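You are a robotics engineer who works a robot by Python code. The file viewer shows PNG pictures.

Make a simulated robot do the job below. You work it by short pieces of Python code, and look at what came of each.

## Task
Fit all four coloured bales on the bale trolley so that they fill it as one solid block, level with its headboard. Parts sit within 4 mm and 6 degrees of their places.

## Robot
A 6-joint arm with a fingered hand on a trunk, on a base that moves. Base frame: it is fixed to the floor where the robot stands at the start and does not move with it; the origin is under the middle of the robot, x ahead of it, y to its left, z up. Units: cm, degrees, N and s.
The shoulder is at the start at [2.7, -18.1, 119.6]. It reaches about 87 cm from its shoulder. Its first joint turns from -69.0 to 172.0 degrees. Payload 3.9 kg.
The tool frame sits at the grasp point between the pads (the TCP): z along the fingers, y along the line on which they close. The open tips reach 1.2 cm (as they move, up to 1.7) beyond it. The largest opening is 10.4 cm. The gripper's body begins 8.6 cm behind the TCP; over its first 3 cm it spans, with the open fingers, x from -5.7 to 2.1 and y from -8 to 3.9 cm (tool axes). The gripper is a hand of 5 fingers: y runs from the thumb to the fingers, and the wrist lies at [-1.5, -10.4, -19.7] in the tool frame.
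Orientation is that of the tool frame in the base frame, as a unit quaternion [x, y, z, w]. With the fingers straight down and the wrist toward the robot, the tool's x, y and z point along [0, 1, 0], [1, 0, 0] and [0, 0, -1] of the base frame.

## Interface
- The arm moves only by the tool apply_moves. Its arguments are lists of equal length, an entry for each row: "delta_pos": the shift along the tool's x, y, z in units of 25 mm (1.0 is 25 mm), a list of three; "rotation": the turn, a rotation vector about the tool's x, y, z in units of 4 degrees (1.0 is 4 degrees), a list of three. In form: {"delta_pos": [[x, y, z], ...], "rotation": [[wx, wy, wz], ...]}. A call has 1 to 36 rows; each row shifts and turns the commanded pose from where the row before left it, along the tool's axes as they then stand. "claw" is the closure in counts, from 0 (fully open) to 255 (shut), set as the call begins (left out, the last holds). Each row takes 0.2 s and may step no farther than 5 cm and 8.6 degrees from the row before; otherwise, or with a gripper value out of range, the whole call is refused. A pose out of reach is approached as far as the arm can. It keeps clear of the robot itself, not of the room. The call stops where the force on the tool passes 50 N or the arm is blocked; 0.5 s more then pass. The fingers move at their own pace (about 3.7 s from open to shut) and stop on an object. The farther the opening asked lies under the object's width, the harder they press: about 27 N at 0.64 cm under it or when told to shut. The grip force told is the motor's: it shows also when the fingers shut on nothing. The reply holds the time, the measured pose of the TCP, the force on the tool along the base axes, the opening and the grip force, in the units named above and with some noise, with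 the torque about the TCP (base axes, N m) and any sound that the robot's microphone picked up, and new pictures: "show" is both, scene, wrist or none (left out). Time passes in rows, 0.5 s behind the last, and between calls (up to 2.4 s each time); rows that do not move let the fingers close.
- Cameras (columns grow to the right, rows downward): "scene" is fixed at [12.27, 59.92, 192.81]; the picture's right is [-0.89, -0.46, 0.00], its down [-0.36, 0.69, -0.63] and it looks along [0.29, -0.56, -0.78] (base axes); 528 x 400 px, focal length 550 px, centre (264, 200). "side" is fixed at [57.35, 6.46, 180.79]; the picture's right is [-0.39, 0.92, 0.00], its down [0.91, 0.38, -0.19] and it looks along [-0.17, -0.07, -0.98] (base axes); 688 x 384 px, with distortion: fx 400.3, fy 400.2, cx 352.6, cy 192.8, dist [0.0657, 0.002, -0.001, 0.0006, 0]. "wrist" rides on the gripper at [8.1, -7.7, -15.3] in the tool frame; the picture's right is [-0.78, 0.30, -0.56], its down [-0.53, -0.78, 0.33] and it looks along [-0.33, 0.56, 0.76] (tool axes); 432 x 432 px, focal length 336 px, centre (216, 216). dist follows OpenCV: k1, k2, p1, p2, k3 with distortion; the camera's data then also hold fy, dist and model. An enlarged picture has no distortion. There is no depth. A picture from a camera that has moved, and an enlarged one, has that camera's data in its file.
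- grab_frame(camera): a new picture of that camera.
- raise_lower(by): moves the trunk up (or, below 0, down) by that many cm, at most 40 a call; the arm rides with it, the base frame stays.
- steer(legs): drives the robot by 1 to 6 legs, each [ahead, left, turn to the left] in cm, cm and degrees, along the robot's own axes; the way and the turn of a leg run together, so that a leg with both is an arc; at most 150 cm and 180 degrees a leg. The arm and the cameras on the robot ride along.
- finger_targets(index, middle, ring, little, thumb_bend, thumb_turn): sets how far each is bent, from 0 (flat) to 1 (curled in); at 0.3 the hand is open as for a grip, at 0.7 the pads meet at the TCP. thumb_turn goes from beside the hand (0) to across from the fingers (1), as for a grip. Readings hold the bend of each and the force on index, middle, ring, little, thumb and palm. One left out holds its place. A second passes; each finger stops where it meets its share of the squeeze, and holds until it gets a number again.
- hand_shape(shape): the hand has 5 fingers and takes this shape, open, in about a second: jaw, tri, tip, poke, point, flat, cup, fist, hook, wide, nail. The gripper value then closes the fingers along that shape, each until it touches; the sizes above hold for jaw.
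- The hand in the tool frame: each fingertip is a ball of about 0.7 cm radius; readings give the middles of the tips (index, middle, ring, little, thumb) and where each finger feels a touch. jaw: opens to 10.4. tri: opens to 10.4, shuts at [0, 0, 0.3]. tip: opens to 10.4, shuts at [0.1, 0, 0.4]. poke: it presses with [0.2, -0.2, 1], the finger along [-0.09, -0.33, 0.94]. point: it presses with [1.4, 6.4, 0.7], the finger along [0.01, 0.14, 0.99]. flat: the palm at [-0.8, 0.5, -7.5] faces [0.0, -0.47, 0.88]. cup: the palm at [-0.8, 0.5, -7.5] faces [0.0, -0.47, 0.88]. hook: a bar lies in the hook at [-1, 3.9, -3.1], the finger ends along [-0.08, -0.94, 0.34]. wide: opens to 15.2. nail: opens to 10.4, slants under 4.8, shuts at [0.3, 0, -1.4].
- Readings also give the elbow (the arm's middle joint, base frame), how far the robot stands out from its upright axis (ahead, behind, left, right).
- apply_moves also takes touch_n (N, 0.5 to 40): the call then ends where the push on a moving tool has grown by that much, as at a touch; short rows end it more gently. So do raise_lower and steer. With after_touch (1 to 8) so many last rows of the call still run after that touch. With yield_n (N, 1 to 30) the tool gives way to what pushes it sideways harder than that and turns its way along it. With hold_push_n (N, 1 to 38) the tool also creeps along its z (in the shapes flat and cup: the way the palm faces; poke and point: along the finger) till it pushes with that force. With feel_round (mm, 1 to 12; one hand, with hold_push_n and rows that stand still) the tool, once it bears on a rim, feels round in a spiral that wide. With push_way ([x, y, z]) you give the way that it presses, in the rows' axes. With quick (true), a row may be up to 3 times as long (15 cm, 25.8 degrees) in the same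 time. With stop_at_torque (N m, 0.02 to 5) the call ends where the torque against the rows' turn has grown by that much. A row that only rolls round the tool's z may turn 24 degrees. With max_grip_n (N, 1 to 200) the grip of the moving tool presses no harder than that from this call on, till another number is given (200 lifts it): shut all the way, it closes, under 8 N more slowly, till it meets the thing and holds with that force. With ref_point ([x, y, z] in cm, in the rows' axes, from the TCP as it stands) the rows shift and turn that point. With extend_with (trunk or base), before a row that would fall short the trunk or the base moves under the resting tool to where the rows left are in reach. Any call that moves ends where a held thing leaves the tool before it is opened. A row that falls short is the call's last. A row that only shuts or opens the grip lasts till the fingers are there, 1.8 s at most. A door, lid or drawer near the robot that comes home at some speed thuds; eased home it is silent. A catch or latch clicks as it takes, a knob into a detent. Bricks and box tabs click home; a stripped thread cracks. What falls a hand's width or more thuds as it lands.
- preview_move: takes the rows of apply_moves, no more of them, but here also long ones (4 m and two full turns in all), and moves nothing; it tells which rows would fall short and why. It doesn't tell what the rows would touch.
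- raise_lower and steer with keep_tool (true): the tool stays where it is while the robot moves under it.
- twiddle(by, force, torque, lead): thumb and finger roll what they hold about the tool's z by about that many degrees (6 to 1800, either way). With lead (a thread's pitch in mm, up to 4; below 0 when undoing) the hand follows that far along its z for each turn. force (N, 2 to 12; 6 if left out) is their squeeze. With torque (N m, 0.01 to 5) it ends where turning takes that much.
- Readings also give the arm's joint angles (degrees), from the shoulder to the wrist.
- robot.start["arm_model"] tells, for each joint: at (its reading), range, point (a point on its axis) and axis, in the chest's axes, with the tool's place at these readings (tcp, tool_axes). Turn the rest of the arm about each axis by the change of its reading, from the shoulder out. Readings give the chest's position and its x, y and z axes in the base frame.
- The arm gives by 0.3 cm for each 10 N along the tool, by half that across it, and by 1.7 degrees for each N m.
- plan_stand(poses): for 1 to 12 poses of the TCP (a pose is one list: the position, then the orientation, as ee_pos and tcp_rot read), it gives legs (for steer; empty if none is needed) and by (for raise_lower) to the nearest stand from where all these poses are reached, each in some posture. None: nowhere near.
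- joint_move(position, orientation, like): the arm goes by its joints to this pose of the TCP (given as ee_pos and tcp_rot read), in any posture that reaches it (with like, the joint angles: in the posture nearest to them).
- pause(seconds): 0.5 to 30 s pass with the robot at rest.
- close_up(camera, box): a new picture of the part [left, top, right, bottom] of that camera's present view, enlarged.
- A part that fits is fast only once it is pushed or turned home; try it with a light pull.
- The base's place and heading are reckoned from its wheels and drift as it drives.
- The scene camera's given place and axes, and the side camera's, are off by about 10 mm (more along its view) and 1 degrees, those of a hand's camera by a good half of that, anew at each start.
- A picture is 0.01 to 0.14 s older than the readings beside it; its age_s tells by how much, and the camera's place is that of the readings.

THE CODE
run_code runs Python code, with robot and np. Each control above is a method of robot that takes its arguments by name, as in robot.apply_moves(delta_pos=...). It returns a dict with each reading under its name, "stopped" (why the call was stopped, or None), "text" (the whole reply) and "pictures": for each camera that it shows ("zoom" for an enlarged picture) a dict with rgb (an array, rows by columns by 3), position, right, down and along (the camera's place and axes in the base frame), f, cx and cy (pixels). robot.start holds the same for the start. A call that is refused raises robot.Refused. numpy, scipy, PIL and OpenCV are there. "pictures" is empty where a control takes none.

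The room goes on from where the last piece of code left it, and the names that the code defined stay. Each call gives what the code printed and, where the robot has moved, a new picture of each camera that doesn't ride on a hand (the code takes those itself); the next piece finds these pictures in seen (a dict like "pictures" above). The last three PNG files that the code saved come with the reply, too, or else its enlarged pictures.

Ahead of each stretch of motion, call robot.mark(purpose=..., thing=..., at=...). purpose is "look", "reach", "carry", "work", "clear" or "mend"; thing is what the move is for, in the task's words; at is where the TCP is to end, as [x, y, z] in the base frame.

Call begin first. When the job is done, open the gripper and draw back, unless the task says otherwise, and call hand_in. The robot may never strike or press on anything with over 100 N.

Request:
begin()

```text
The code runs in /workdir/runs/start0.
t: 0.0
ee_pos: [34.53, -28.5, 111.84]
tcp_rot: [0.707, 0.707, 0.001, 0.0]
force: [0.1, -0.6, 0.2]
torque: [-0.02, 0.0, -0.03]
finger_gap: 10.38
grip_force: 0.1
shape: jaw
bend: [0.3, 0.3, 0.3, 0.3, 0.3, 0.97]
finger forces: [0.0, 0.0, 0.0, 0.1, 0.0, 0.0]
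fingertips: [[0.57, 5.8, 0.3], [-1.04, 5.91, 0.48], [-2.8, 5.97, -0.04], [-4.33, 5.71, -1.82], [-0.04, -5.95, 0.19]]
joint angles: [29.8, 98.5, 0.0, 129.1, -90.5, 76.3, -140.1]
elbow: [3.49, -51.04, 125.05]
trunk travel left (down, up): [-30.2, 15.6]
robot x, y, heading: [-0.16, 0.3, 0.0]
stands out: [42.1, 28.4, 28.4, 58.6]
chest position: [-1.23, -0.41, 119.79]
chest axes: [[0.9979, 0.0002, -0.0652], [0.0, 1.0, 0.0036], [0.0652, -0.0036, 0.9979]]
at 0 s; pictures: scene, side
```

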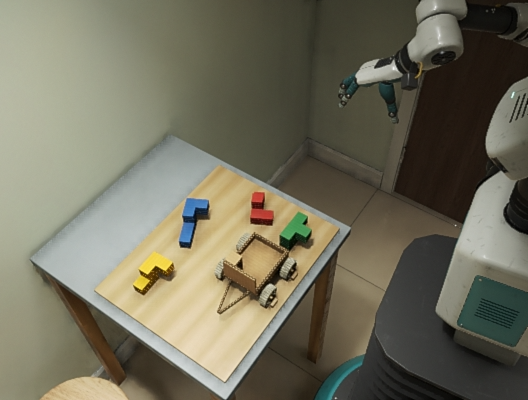

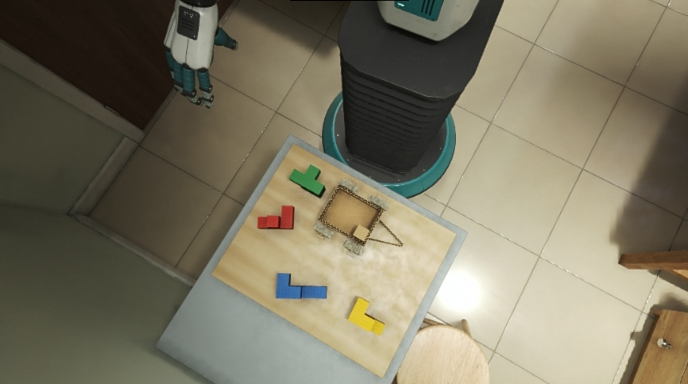

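```python
from PIL import Image
print(robot.start.keys())
for k,v in robot.start.items():
    if k not in('pictures','text'): print(k,v)
for c,p in robot.start['pictures'].items():
    print(c,{k:(v if k!='rgb' else v.shape) for k,v in p.items()})
r=robot.close_up(camera='scene',box=[120,170,330,330])
print({k:(v if k!='rgb' else v.shape) for k,v in r['pictures']['zoom'].items()})
r2=robot.close_up(camera='side',box=[240,150,430,350])
```

```text
dict_keys(['stopped', 'text', 't', 'ee_pos', 'tcp_rot', 'force', 'torque', 'finger_gap', 'grip_force', 'shape', 'bend', 'finger forces', 'fingertips', 'joint angles', 'elbow', 'trunk travel left (down, up)', 'robot x, y, heading', 'stands out', 'chest position', 'chest axes', 'pictures', 'arm_model'])
stopped None
t 0.0
ee_pos [34.53, -28.5, 111.84]
tcp_rot [0.707, 0.707, 0.001, 0.0]
force [0.1, -0.6, 0.2]
torque [-0.02, 0.0, -0.03]
finger_gap 10.38
grip_force 0.1
shape jaw
bend [0.3, 0.3, 0.3, 0.3, 0.3, 0.97]
finger forces [0.0, 0.0, 0.0, 0.1, 0.0, 0.0]
fingertips [[0.57, 5.8, 0.3], [-1.04, 5.91, 0.48], [-2.8, 5.97, -0.04], [-4.33, 5.71, -1.82], [-0.04, -5.95, 0.19]]
joint angles [29.8, 98.5, 0.0, 129.1, -90.5, 76.3, -140.1]
elbow [3.49, -51.04, 125.05]
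trunk travel left (down, up) [-30.2, 15.6]
robot x, y, heading [-0.16, 0.3, 0.0]
stands out [42.1, 28.4, 28.4, 58.6]
chest position [-1.23, -0.41, 119.79]
chest axes [[0.9979, 0.0002, -0.0652], [0.0, 1.0, 0.0036], [0.0652, -0.0036, 0.9979]]
arm_model {'at': [29.8, 98.46, 0.0, 129.14, -90.53, 76.26, -140.06], 'range': [[-66.0, 170.0], [-23.0, 147.0], [0.0, 0.0], [2.0, 144.0], [-164.0, 164.0], [-115.0, 115.0], [-172.0, 172.0]], 'point': [[3.96, -10.73, 0.14], [3.96, -17.7, 0.17], [3.23, -27.51, 1.47], [4.12, -50.41, 6.0], [12.57, -46.63, 10.18], [24.39, -29.03, 13.8], [27.98, -29.05, 9.63]], 'axis': [[-0.0002, -1.0, 0.0036], [-0.8677, -0.0016, -0.4972], [0.0, 0.0, 0.0], [-0.4917, 0.1504, 0.8577], [0.7193, 0.6252, 0.3028], [-0.4861, 0.7644, -0.4235], [0.6529, -0.0045, -0.7574]], 'slides': [False, False, False, False, False, False, False], 'tcp': [36.1, -27.64, -5.2], 'tool_axes': [[0.0002, 1.0, -0.0057], [0.9978, 0.0002, 0.0656], [0.0656, -0.0057, -0.9978]]}
scene {'position': array([ 12.27,  59.92, 192.81]), 'right': array([-0.8864, -0.463 ,  0.    ]), 'down': array([-0.359 ,  0.6874, -0.6314]), 'along': array([ 0.2923, -0.5596, -0.7755]), 'f': 549.5, 'cx': 264.0, 'cy': 200.0, 'age_s': 0.022, 'rgb': (400, 528, 3)}
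wrist {'position': array([ 26.91, -20.49, 127.09]), 'right': array([ 0.2941, -0.7791,  0.5537]), 'down': array([-0.7772, -0.5321, -0.3359]), 'along': array([ 0.5563, -0.3316, -0.7619]), 'f': 335.7, 'cx': 216.0, 'cy': 216.0, 'age_s': 0.026, 'rgb': (432, 432, 3)}
side {'position': array([ 57.35,   6.46, 180.79]), 'right': array([-0.3878,  0.9218,  0.    ]), 'down': array([ 0.905 ,  0.3807, -0.1899]), 'along': array([-0.175 , -0.0736, -0.9818]), 'f': 400.3, 'cx': 352.6, 'cy': 192.8, 'fy': 400.2, 'dist': array([ 0.0657,  0.002 , -0.001 ,  0.0006,  0.    ]), 'model': 'radial', 'age_s': 0.034, 'rgb': (384, 688, 3)}
{'position': array([ 12.27,  59.92, 192.81]), 'right': array([-0.8864, -0.463 ,  0.    ]), 'down': array([-0.359 ,  0.6874, -0.6314]), 'along': array([ 0.2923, -0.5596, -0.7755]), 'f': 1373.7, 'cx': 361.5, 'cy': 75.0, 'age_s': 0.022, 'rgb': (400, 528, 3)}
at 0 s; pictures: 002_zoom.png, 003_zoom.png
```

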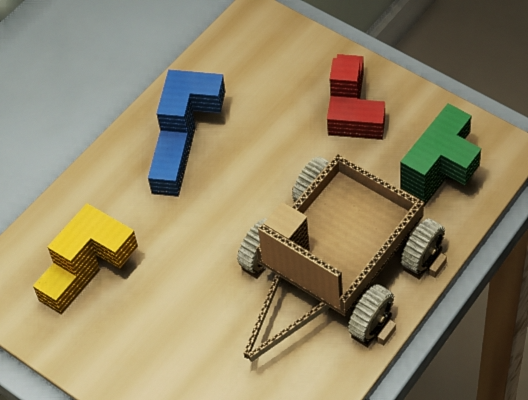

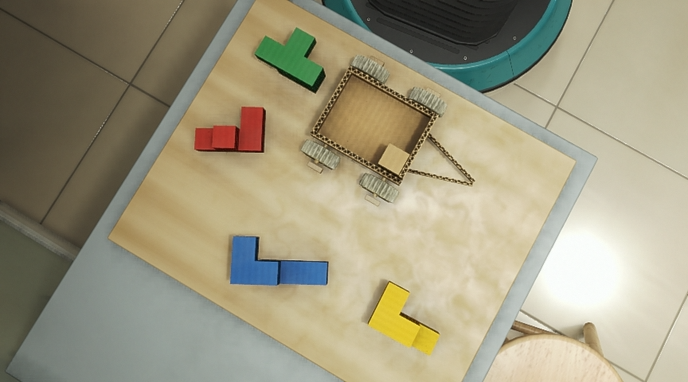

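```python
import cv2
Z={}
def zoom(name,cam,cx,cy,w):
    W,H=(528,400) if cam=='scene' else ((688,384) if cam=='side' else (432,432))
    h=w*H/W
    r=robot.close_up(camera=cam,box=[cx-w/2,cy-h/2,cx+w/2,cy+h/2])
    Z[name]=r['pictures']['zoom']; return Z[name]
def save(name,ims,scale=1,cols=2):
    ims=[cv2.resize(i,None,fx=scale,fy=scale,interpolation=cv2.INTER_CUBIC) for i in ims]
    h=max(i.shape[0] for i in ims); w=max(i.shape[1] for i in ims)
    rows=(len(ims)+cols-1)//cols; cols=min(cols,len(ims))
    o=np.zeros((h*rows,w*cols,3),np.uint8)
    for k,i in enumerate(ims):
        o[(k//cols)*h:(k//cols)*h+i.shape[0],(k%cols)*w:(k%cols)*w+i.shape[1]]=i
    Image.fromarray(o).save(name)
zoom('sc_y','scene',154,273,88); zoom('sc_b','scene',194,222,88); zoom('sc_r','scene',262,208,88); zoom('sc_g','scene',295,230,88); zoom('sc_t','scene',257,272,120)
zoom('si_y','side',366,316,115); zoom('si_b','side',301,286,115); zoom('si_r','side',277,218,115); zoom('si_g','side',307,182,115); zoom('si_t','side',355,220,135)
save('a.png',[Z[k]['rgb'] for k in ['sc_y','sc_b','sc_r','sc_g']],1.5)
save('b.png',[Z[k]['rgb'] for k in ['si_y','si_b','si_r','si_g']],1.3)
save('c.png',[Z[k]['rgb'] for k in ['sc_t','si_t']],2,cols=1)
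```

```text
at 0 s; pictures: a.png, b.png, c.png
```

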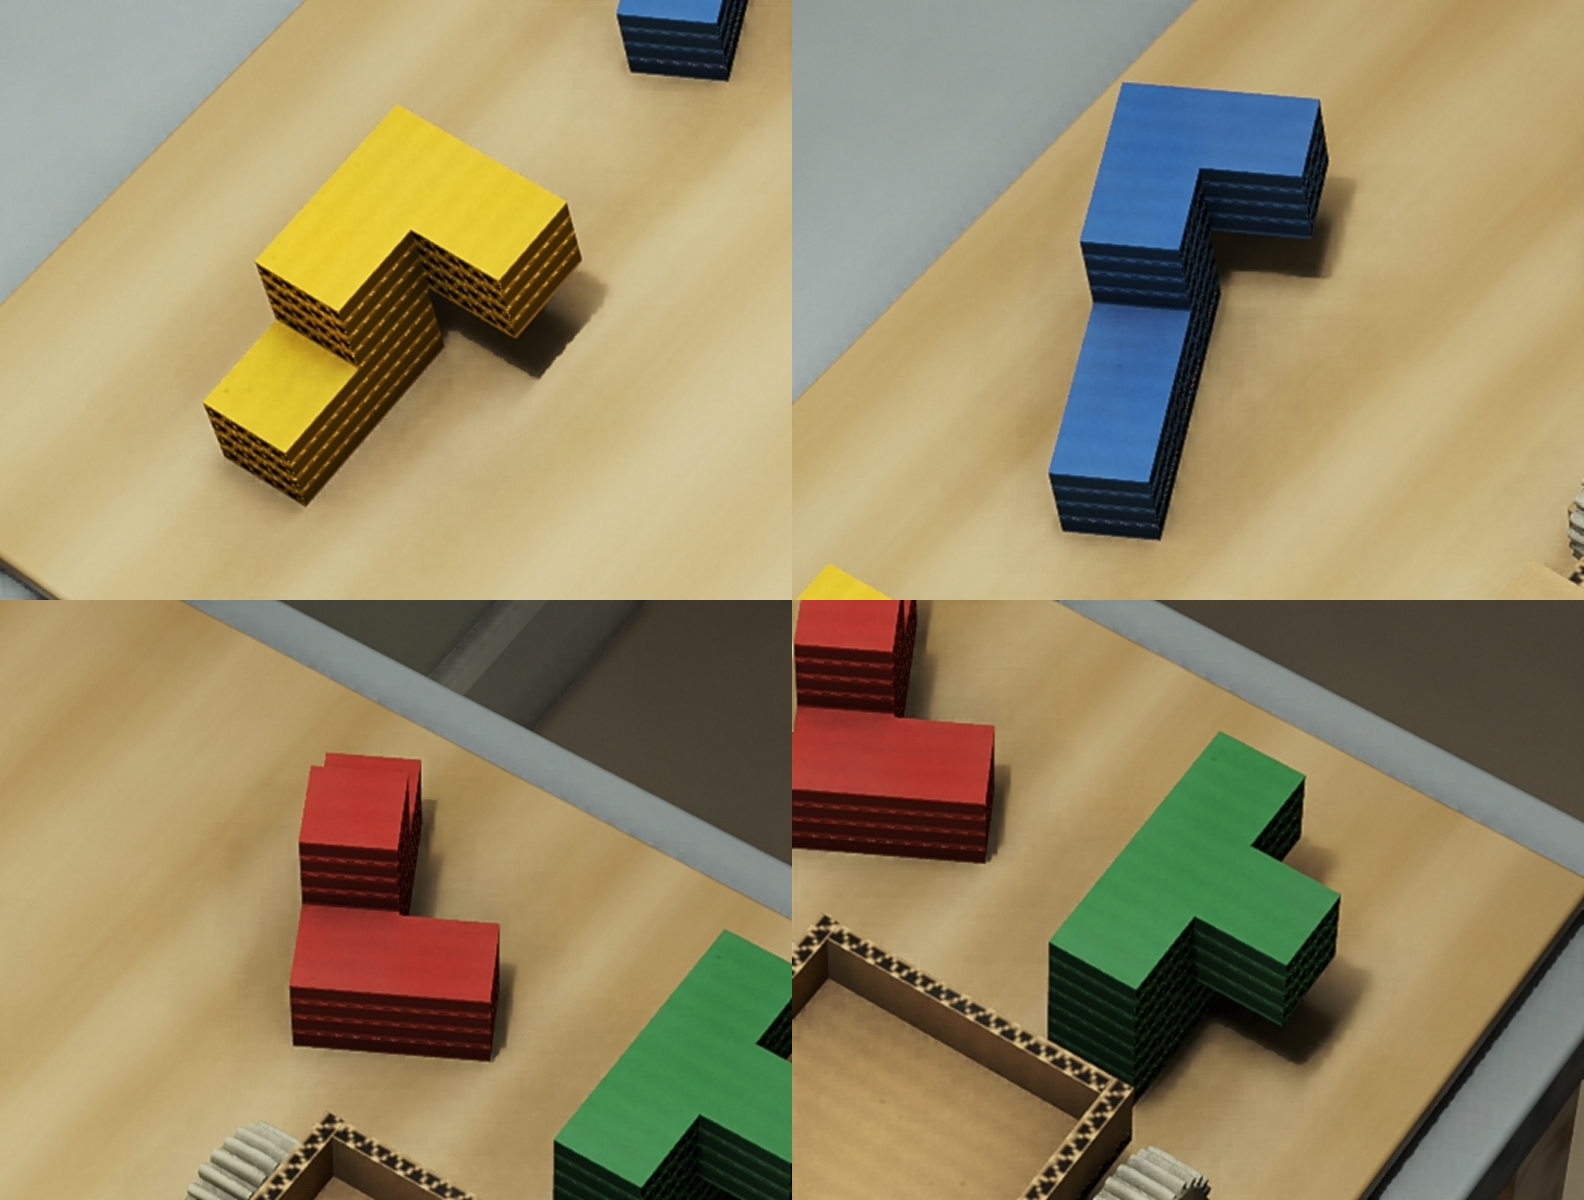

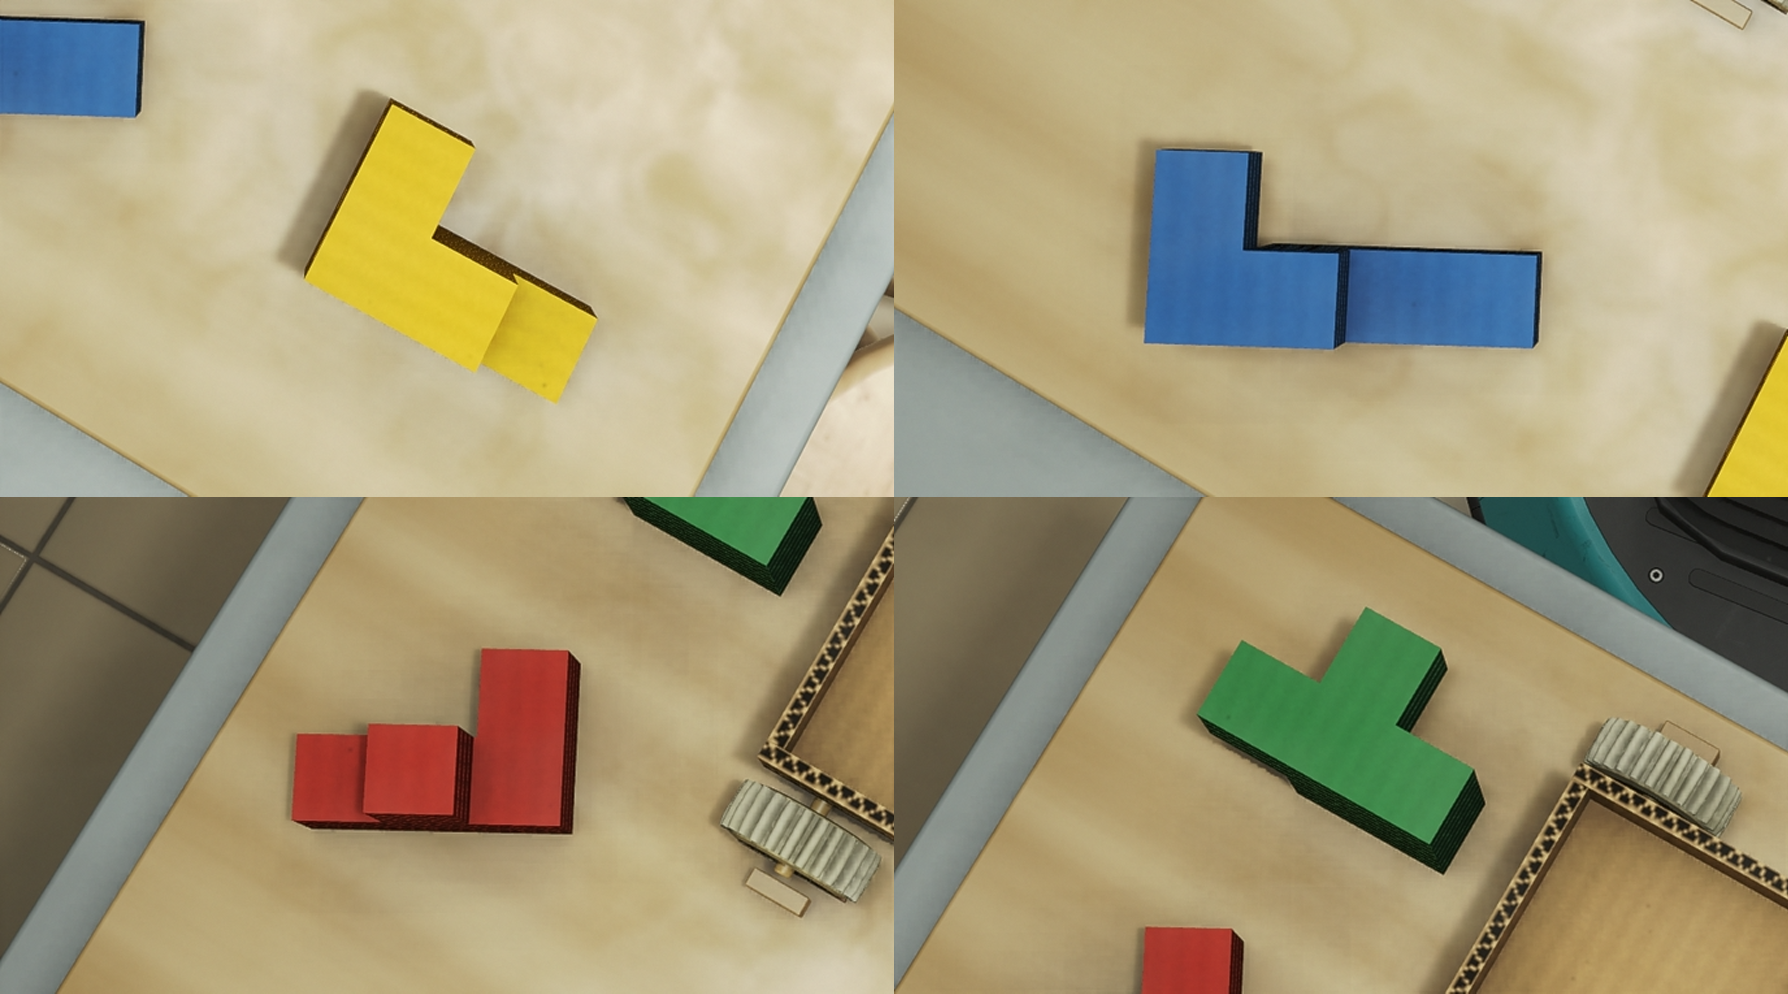

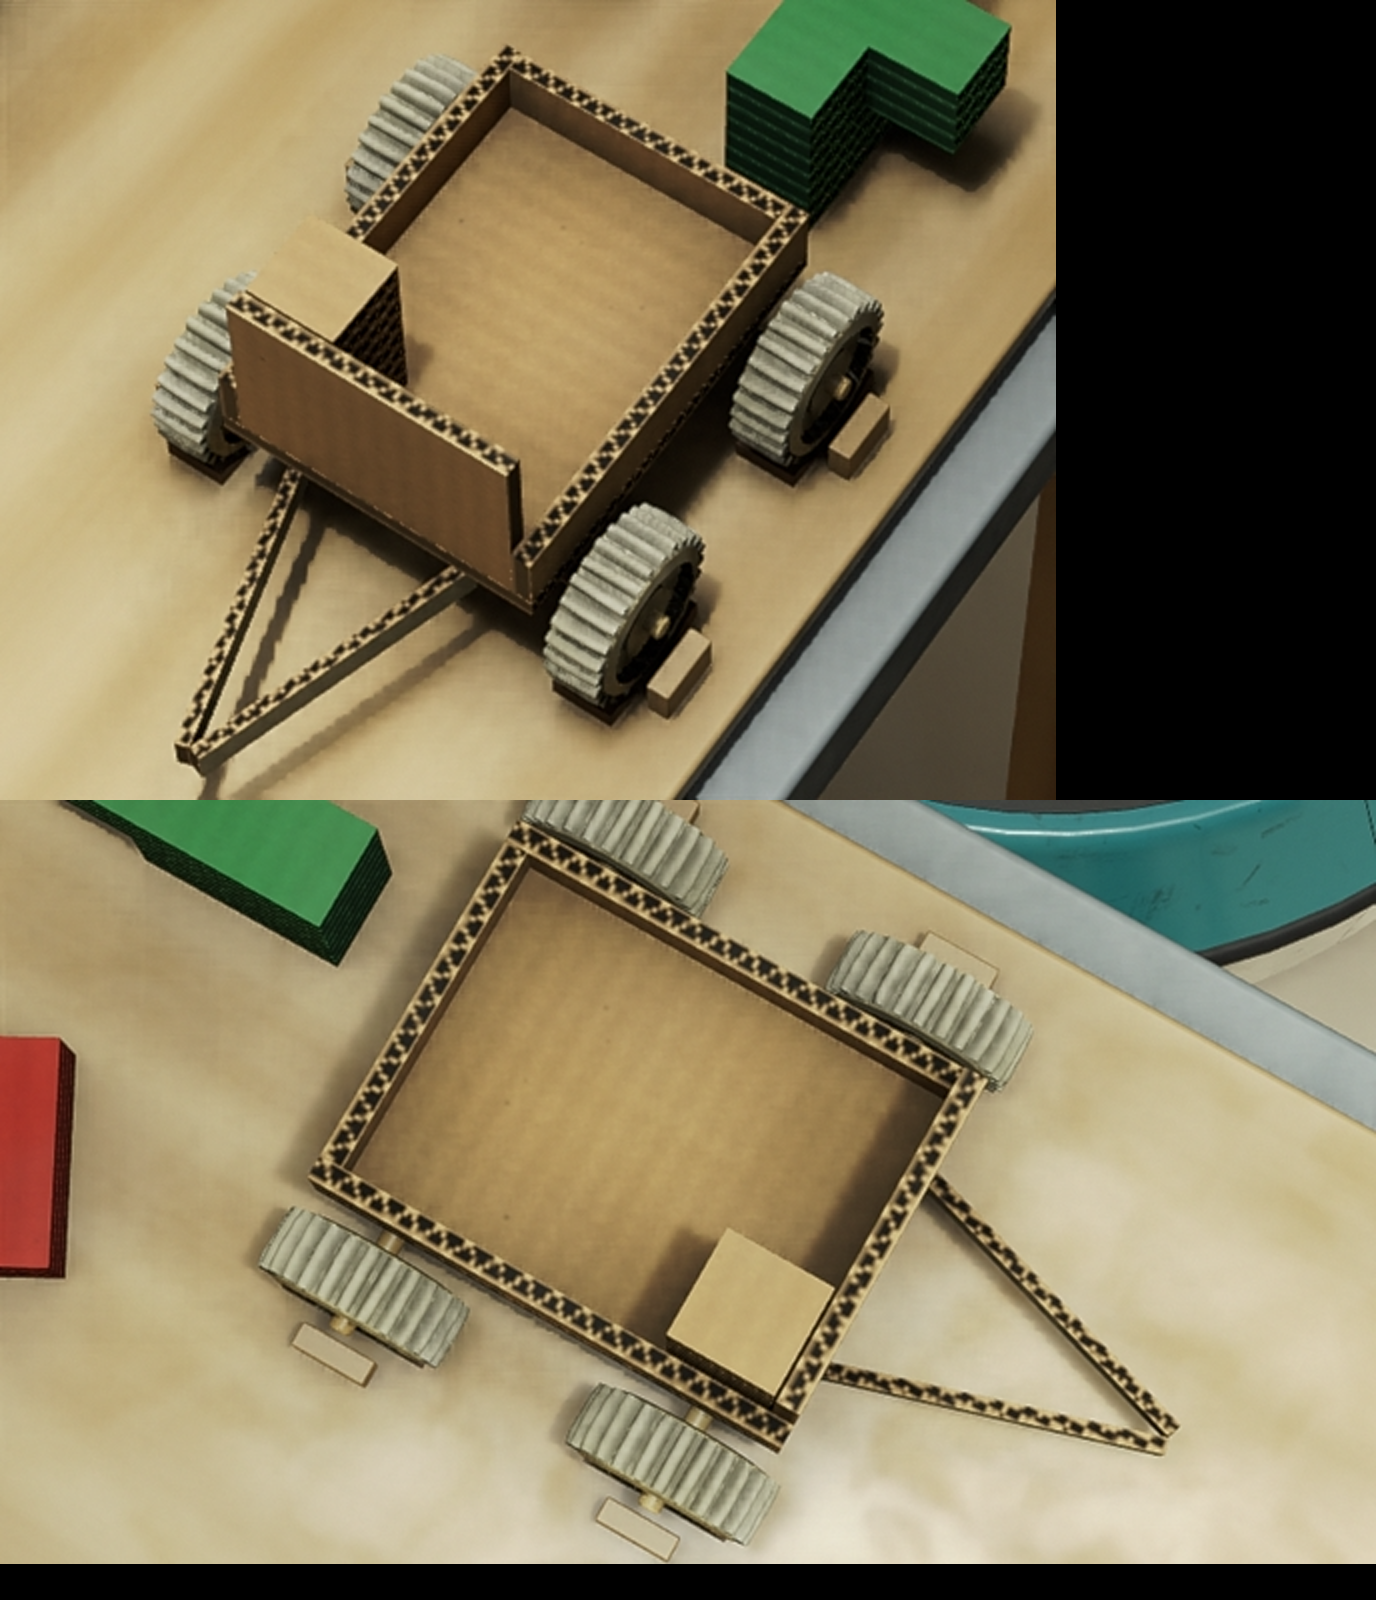

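```python
P={'b':[(1,0,0),(2,0,0),(3,0,0),(0,0,1),(1,0,1),(0,1,1)],
'y':[(1,0,0),(2,0,0),(0,0,1),(1,0,1),(0,1,1)],
'r':[(0,0,0),(1,0,0),(2,0,0),(2,1,0),(1,0,1)],
'g':[(0,0,1),(1,0,1),(2,0,1),(1,1,1),(1,0,0),(2,0,0)]}
import itertools
from scipy.spatial.transform import Rotation as Rot
rots=[np.round(m).astype(int) for m in Rot.create_group('O').as_matrix()]
free={(x,y,z) for x in range(4) for y in range(3) for z in range(2)}-{(3,0,0),(3,0,1)}
pl={}
for k,c in P.items():
    pl[k]=[]
    for m in rots:
        q=np.array(c)@m.T
        for t in itertools.product(range(-4,8),range(-4,8),range(-3,4)):
            s=frozenset(map(tuple,(q+t).tolist()))
            if s<=free: pl[k].append((s,m,t))
sols=[]
def rec(ks,used,acc):
    if not ks: sols.append(acc);return
    for s,m,t in pl[ks[0]]:
        if not s&used: rec(ks[1:],used|s,acc+[(ks[0],s,m,t)])
rec(list(P),frozenset(),[])
for s in sols:
    print([(k,'up' if m[2,2]==1 else 'flip',round(np.degrees(np.arctan2(m[1,0],m[0,0]))),t) for k,_,m,t in s])
    for y in (2,1,0):
        print('   '.join(''.join(next((k for k,c,_,_ in s if (x,y,z) in c),'#') for x in range(4)) for z in (0,1)))
W0=robot.grab_frame(camera='wrist')['pictures']['wrist']
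save('a.png',[W0['rgb']],2)
zoom('sc_h','scene',375,85,130); zoom('si_h','side',200,55,200)
save('b.png',[Z[k]['rgb'] for k in ['sc_h','si_h']],2,cols=1)
```

```text
[('b', 'up', 180, (3, 2, 0)), ('y', 'up', -90, (0, 2, 0)), ('r', 'up', 0, (1, 1, 0)), ('g', 'up', 0, (0, 0, 0))]
bbbr   yybb
yrrr   ygrb
ygg#   ggg#
Traceback (most recent call last):
  File "code3", line 30, in <module>
    zoom('sc_h','scene',375,85,130); zoom('si_h','side',200,55,200)
                                     ~~~~^^^^^^^^^^^^^^^^^^^^^^^^^^
  File "code2", line 7, in zoom
    r=robot.close_up(camera=cam,box=[cx-w/2,cy-h/2,cx+w/2,cy+h/2])
Refused: -0.8139534883720927 is not a number from 0 to 384
at 0 s; pictures: a.png
```

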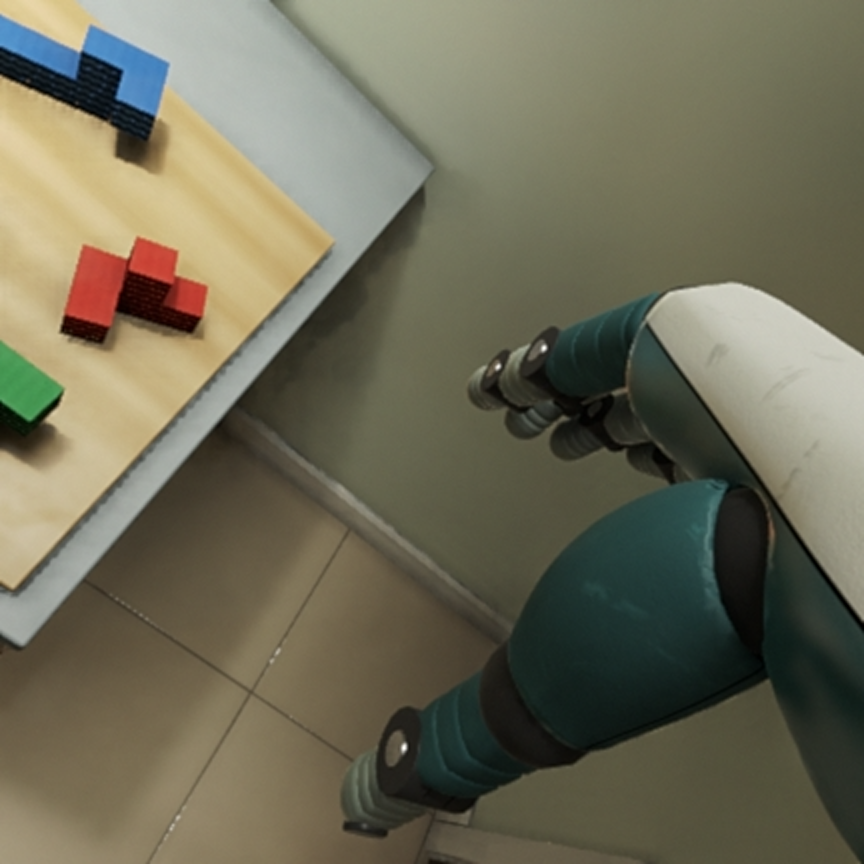

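```python
zoom('sc_h','scene',375,85,130); zoom('si_h','side',200,60,200)
zoom('w_r','wrist',66,145,90); zoom('w_b','wrist',48,48,96); zoom('w_g','wrist',38,192,76)
save('b.png',[Z[k]['rgb'] for k in ['sc_h','si_h']],2,cols=1)
save('a.png',[Z[k]['rgb'] for k in ['w_r','w_b','w_g']],1.5)
obs=[]
def add(im,k,s,off,l):
    for c,p in l: obs.append((im,k,c,((np.array(p)-off)+0.5)/s))
add('si_y','y',1.3,(0,0),[((0,0,2),(305,278)),((2,0,2),(476,373)),((2,1,2),(518,285)),((1,1,2),(432,237)),((1,2,2),(474,149)),((0,2,2),(392,104)),((3,0,1),(556,404)),((3,1,1),(597,319))])
add('sc_y','y',1.5,(0,0),[((0,0,2),(398,104)),((0,2,2),(567,203)),((1,2,2),(501,282)),((1,1,2),(413,231)),((2,1,2),(339,313)),((2,0,2),(256,263)),((3,0,1),(204,403)),((3,1,1),(286,453)),((3,1,0),(305,505)),((3,0,0),(224,456))])
add('si_b','b',1.3,(894,0),[((0,0,2),(1144,343)),((2,0,2),(1334,349)),((2,1,2),(1338,253)),((1,1,2),(1243,250)),((1,2,2),(1248,153)),((0,2,2),(1156,150)),((4,0,1),(1533,348)),((4,1,1),(1536,255))])
add('sc_b','b',1.5,(792,0),[((0,0,2),(1123,83)),((0,2,2),(1319,99)),((1,2,2),(1302,177)),((1,1,2),(1199,169)),((2,1,2),(1179,250)),((2,0,2),(1080,242)),((4,0,1),(1049,473)),((4,1,1),(1149,482)),((4,1,0),(1160,540)),((4,0,0),(1062,531))])
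add('si_r','r',1.3,(0,497),[((0,0,1),(292,821)),((0,1,1),(297,734)),((3,0,1),(561,826)),((3,2,1),(568,651)),((2,2,1),(482,649)),((1,0,2),(363,813)),((2,0,2),(453,815)),((2,1,2),(458,726)),((1,1,2),(369,724))])
add('sc_r','r',1.5,(0,600),[((0,0,1),(326,753)),((0,1,1),(421,760)),((1,0,2),(311,766)),((1,1,2),(409,773)),((2,1,2),(398,850)),((2,0,2),(299,843)),((3,0,1),(290,987)),((3,2,1),(491,1003)),((2,2,1),(499,924)),((3,2,0),(491,1061)),((3,0,0),(293,1045))])
add('si_g','g',1.3,(894,497),[((0,0,2),(1198,714)),((0,1,2),(1242,640)),((1,1,2),(1321,682)),((1,2,2),(1366,607)),((2,2,2),(1441,648)),((2,1,2),(1396,725)),((3,1,2),(1474,768)),((3,0,2),(1430,844))])
add('sc_g','g',1.5,(792,600),[((0,0,2),(1220,731)),((0,1,2),(1305,776)),((1,1,2),(1252,846)),((1,2,2),(1340,894)),((2,2,2),(1286,965)),((2,1,2),(1195,917)),((3,1,2),(1136,990)),((3,0,2),(1049,942))])
from scipy.optimize import least_squares
def camRC(p,corr=None):
    R=np.array([p['right'],p['down'],p['along']],float); u,_,vt=np.linalg.svd(R); R=u@vt
    C=np.array(p['position'],float)
    if corr is not None:
        C=C+R.T@corr[:3]; R=Rot.from_rotvec(np.radians(corr[3:6])).as_matrix()@R
    return R,C
def proj(p,X,corr=None):
    R,C=camRC(p,corr); q=(np.atleast_2d(X)-C)@R.T
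    return np.c_[p['cx']+p['f']*q[:,0]/q[:,2],p['cy']+p['f']*q[:,1]/q[:,2]]
def shrink(k,c):
    # direction in which a lattice corner moves when the piece is shrunk
    s=np.zeros(2); lay=max(c[2]-1,0)
    for dx in(0,1):
        for dy in(0,1):
            if (c[0]-dx,c[1]-dy,lay) in P[k]: s+=[1-2*dx,1-2*dy]
    return np.sign(s)
def Rz(t): return Rot.from_euler('z',t,degrees=True).as_matrix()
ks='rbyg'
def res(v):
    a,h,g,z0=v[:4]; out=[]
    for im,k,c,p in obs:
        x,y,t=v[16+3*ks.index(k):][:3]
        l=np.r_[np.array(c[:2])*a+g*shrink(k,c),c[2]*h]
        X=Rz(t)@l+[x,y,z0]
        out+=list((proj(Z[im],X,v[4:10] if im[:2]=='sc' else v[10:16])[0]-p)/0.7)
    return np.r_[out,v[4:16]/np.array([.6,.6,1.2,.6,.6,.6]*2)]
v0=np.r_[3.2,3,0.05,75,np.zeros(12),55,-20,110,70,-10,110,70,10,80,42,-18,80]
s=least_squares(res,v0); np.set_printoptions(precision=3,suppress=True,linewidth=160)
print(s.x[:4],s.x[4:10],s.x[10:16],s.x[16:].reshape(4,3),np.std(s.fun))
print(np.sqrt(np.diag(np.linalg.inv(s.jac.T@s.jac))))
V1=s.x
```

```text
[ 2.811  2.765  0.05  81.787] [ 0.294 -0.066  0.126  0.345  0.667 -0.55 ] [ 0.095  0.285 -0.15   0.196 -0.197 -0.331] [[ 57.352 -18.042 111.339]
 [ 70.167  -6.725 110.745]
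 [ 68.251  10.021  84.878]
 [ 43.676 -15.492  83.12 ]] 0.6553038196174887
[0.044 0.046 0.004 1.541 0.503 0.565 1.015 0.096 0.238 0.294 0.589 0.506 0.744 0.172 0.207 0.37  0.677 0.874 0.386 0.762 0.76  0.381 0.707 0.612 0.387 0.598
 0.829 0.389]
at 0 s; pictures: b.png, a.png
```

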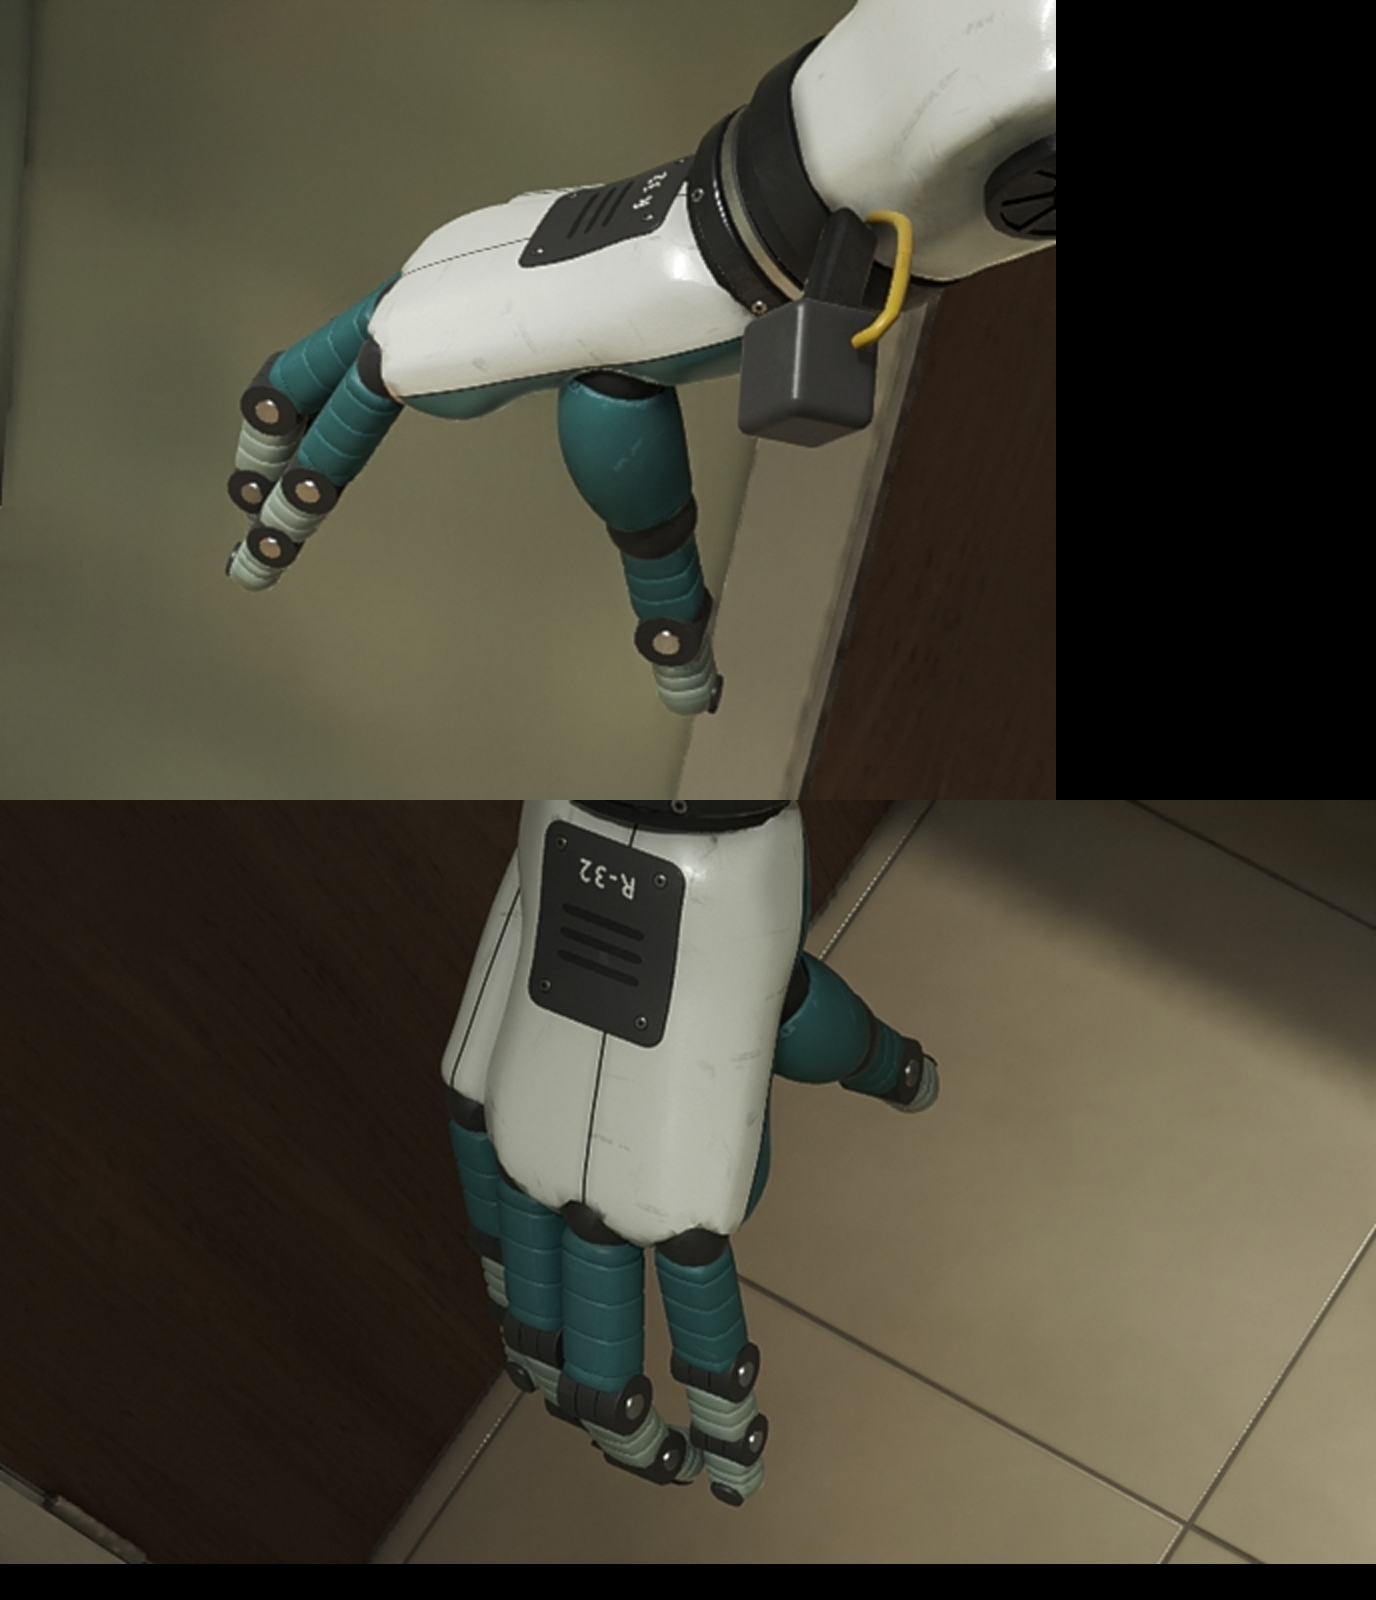

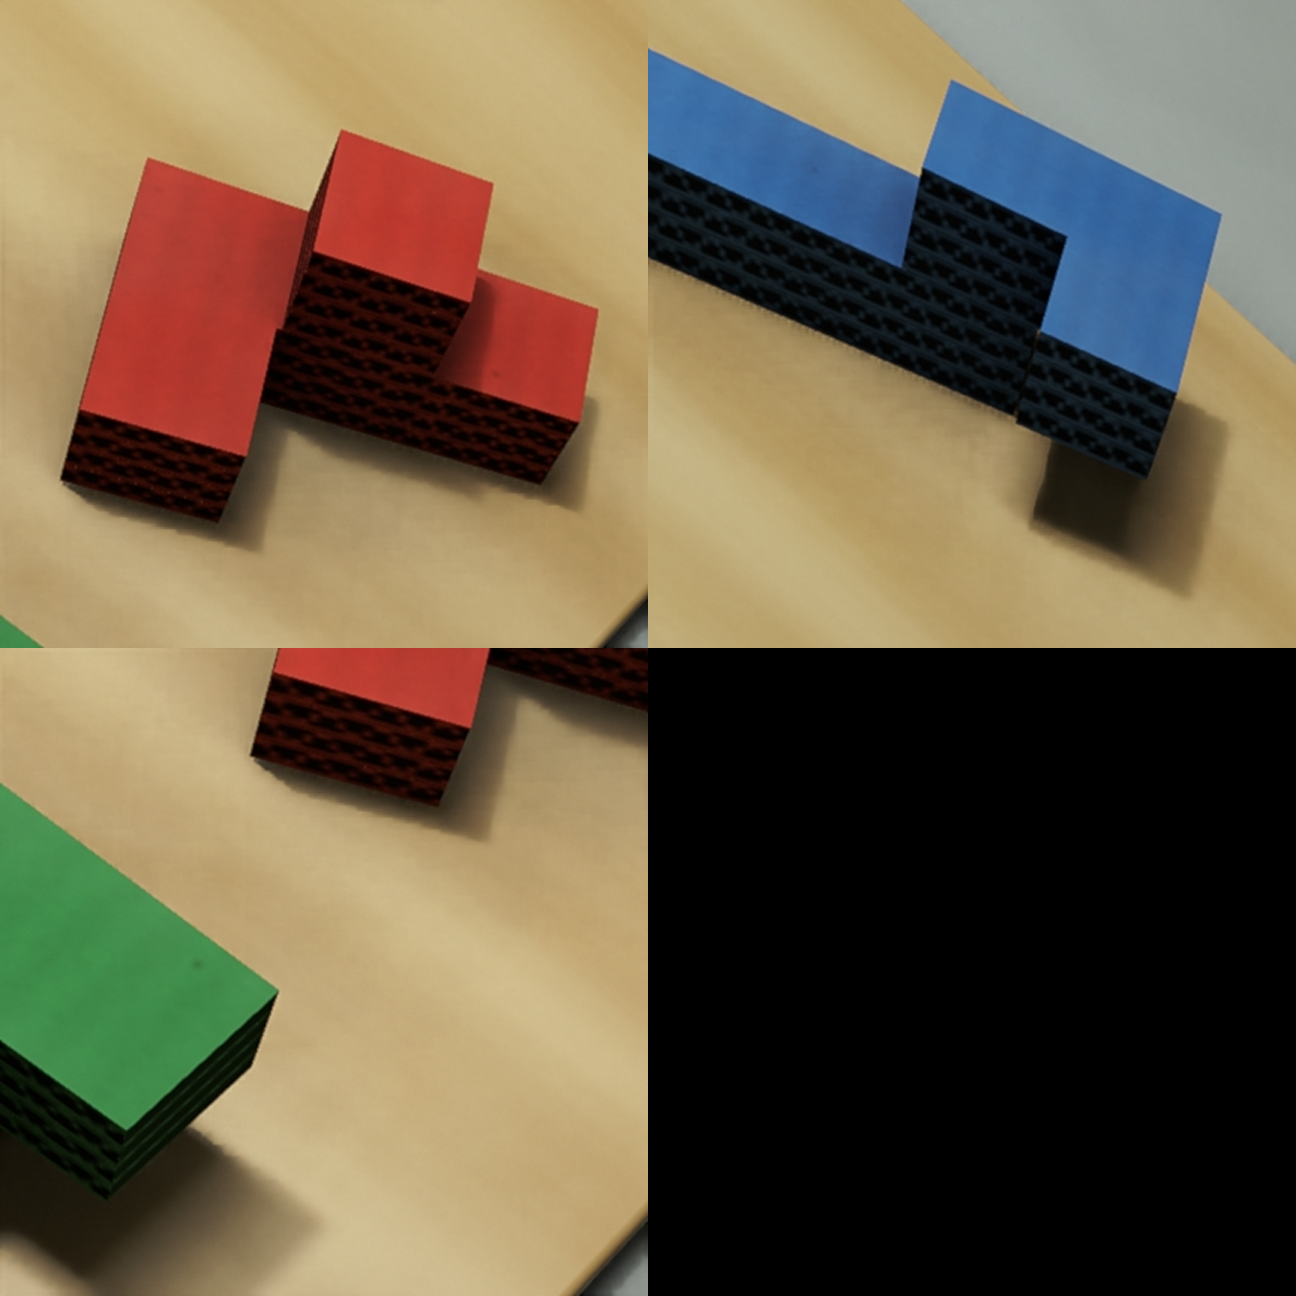

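```python
zoom('sc_t1','scene',259,260,88); zoom('si_t1','side',351,215,115)
zoom('w_i','wrist',262,196,72); zoom('w_th','wrist',192,388,72)
save('a.png',[Z['sc_t1']['rgb']],3)
save('b.png',[Z['si_t1']['rgb'][:,120:570]],3)
save('c.png',[Z[k]['rgb'] for k in ['w_i','w_th']],1.5)
```

```text
at 0 s; pictures: a.png, b.png, c.png
```

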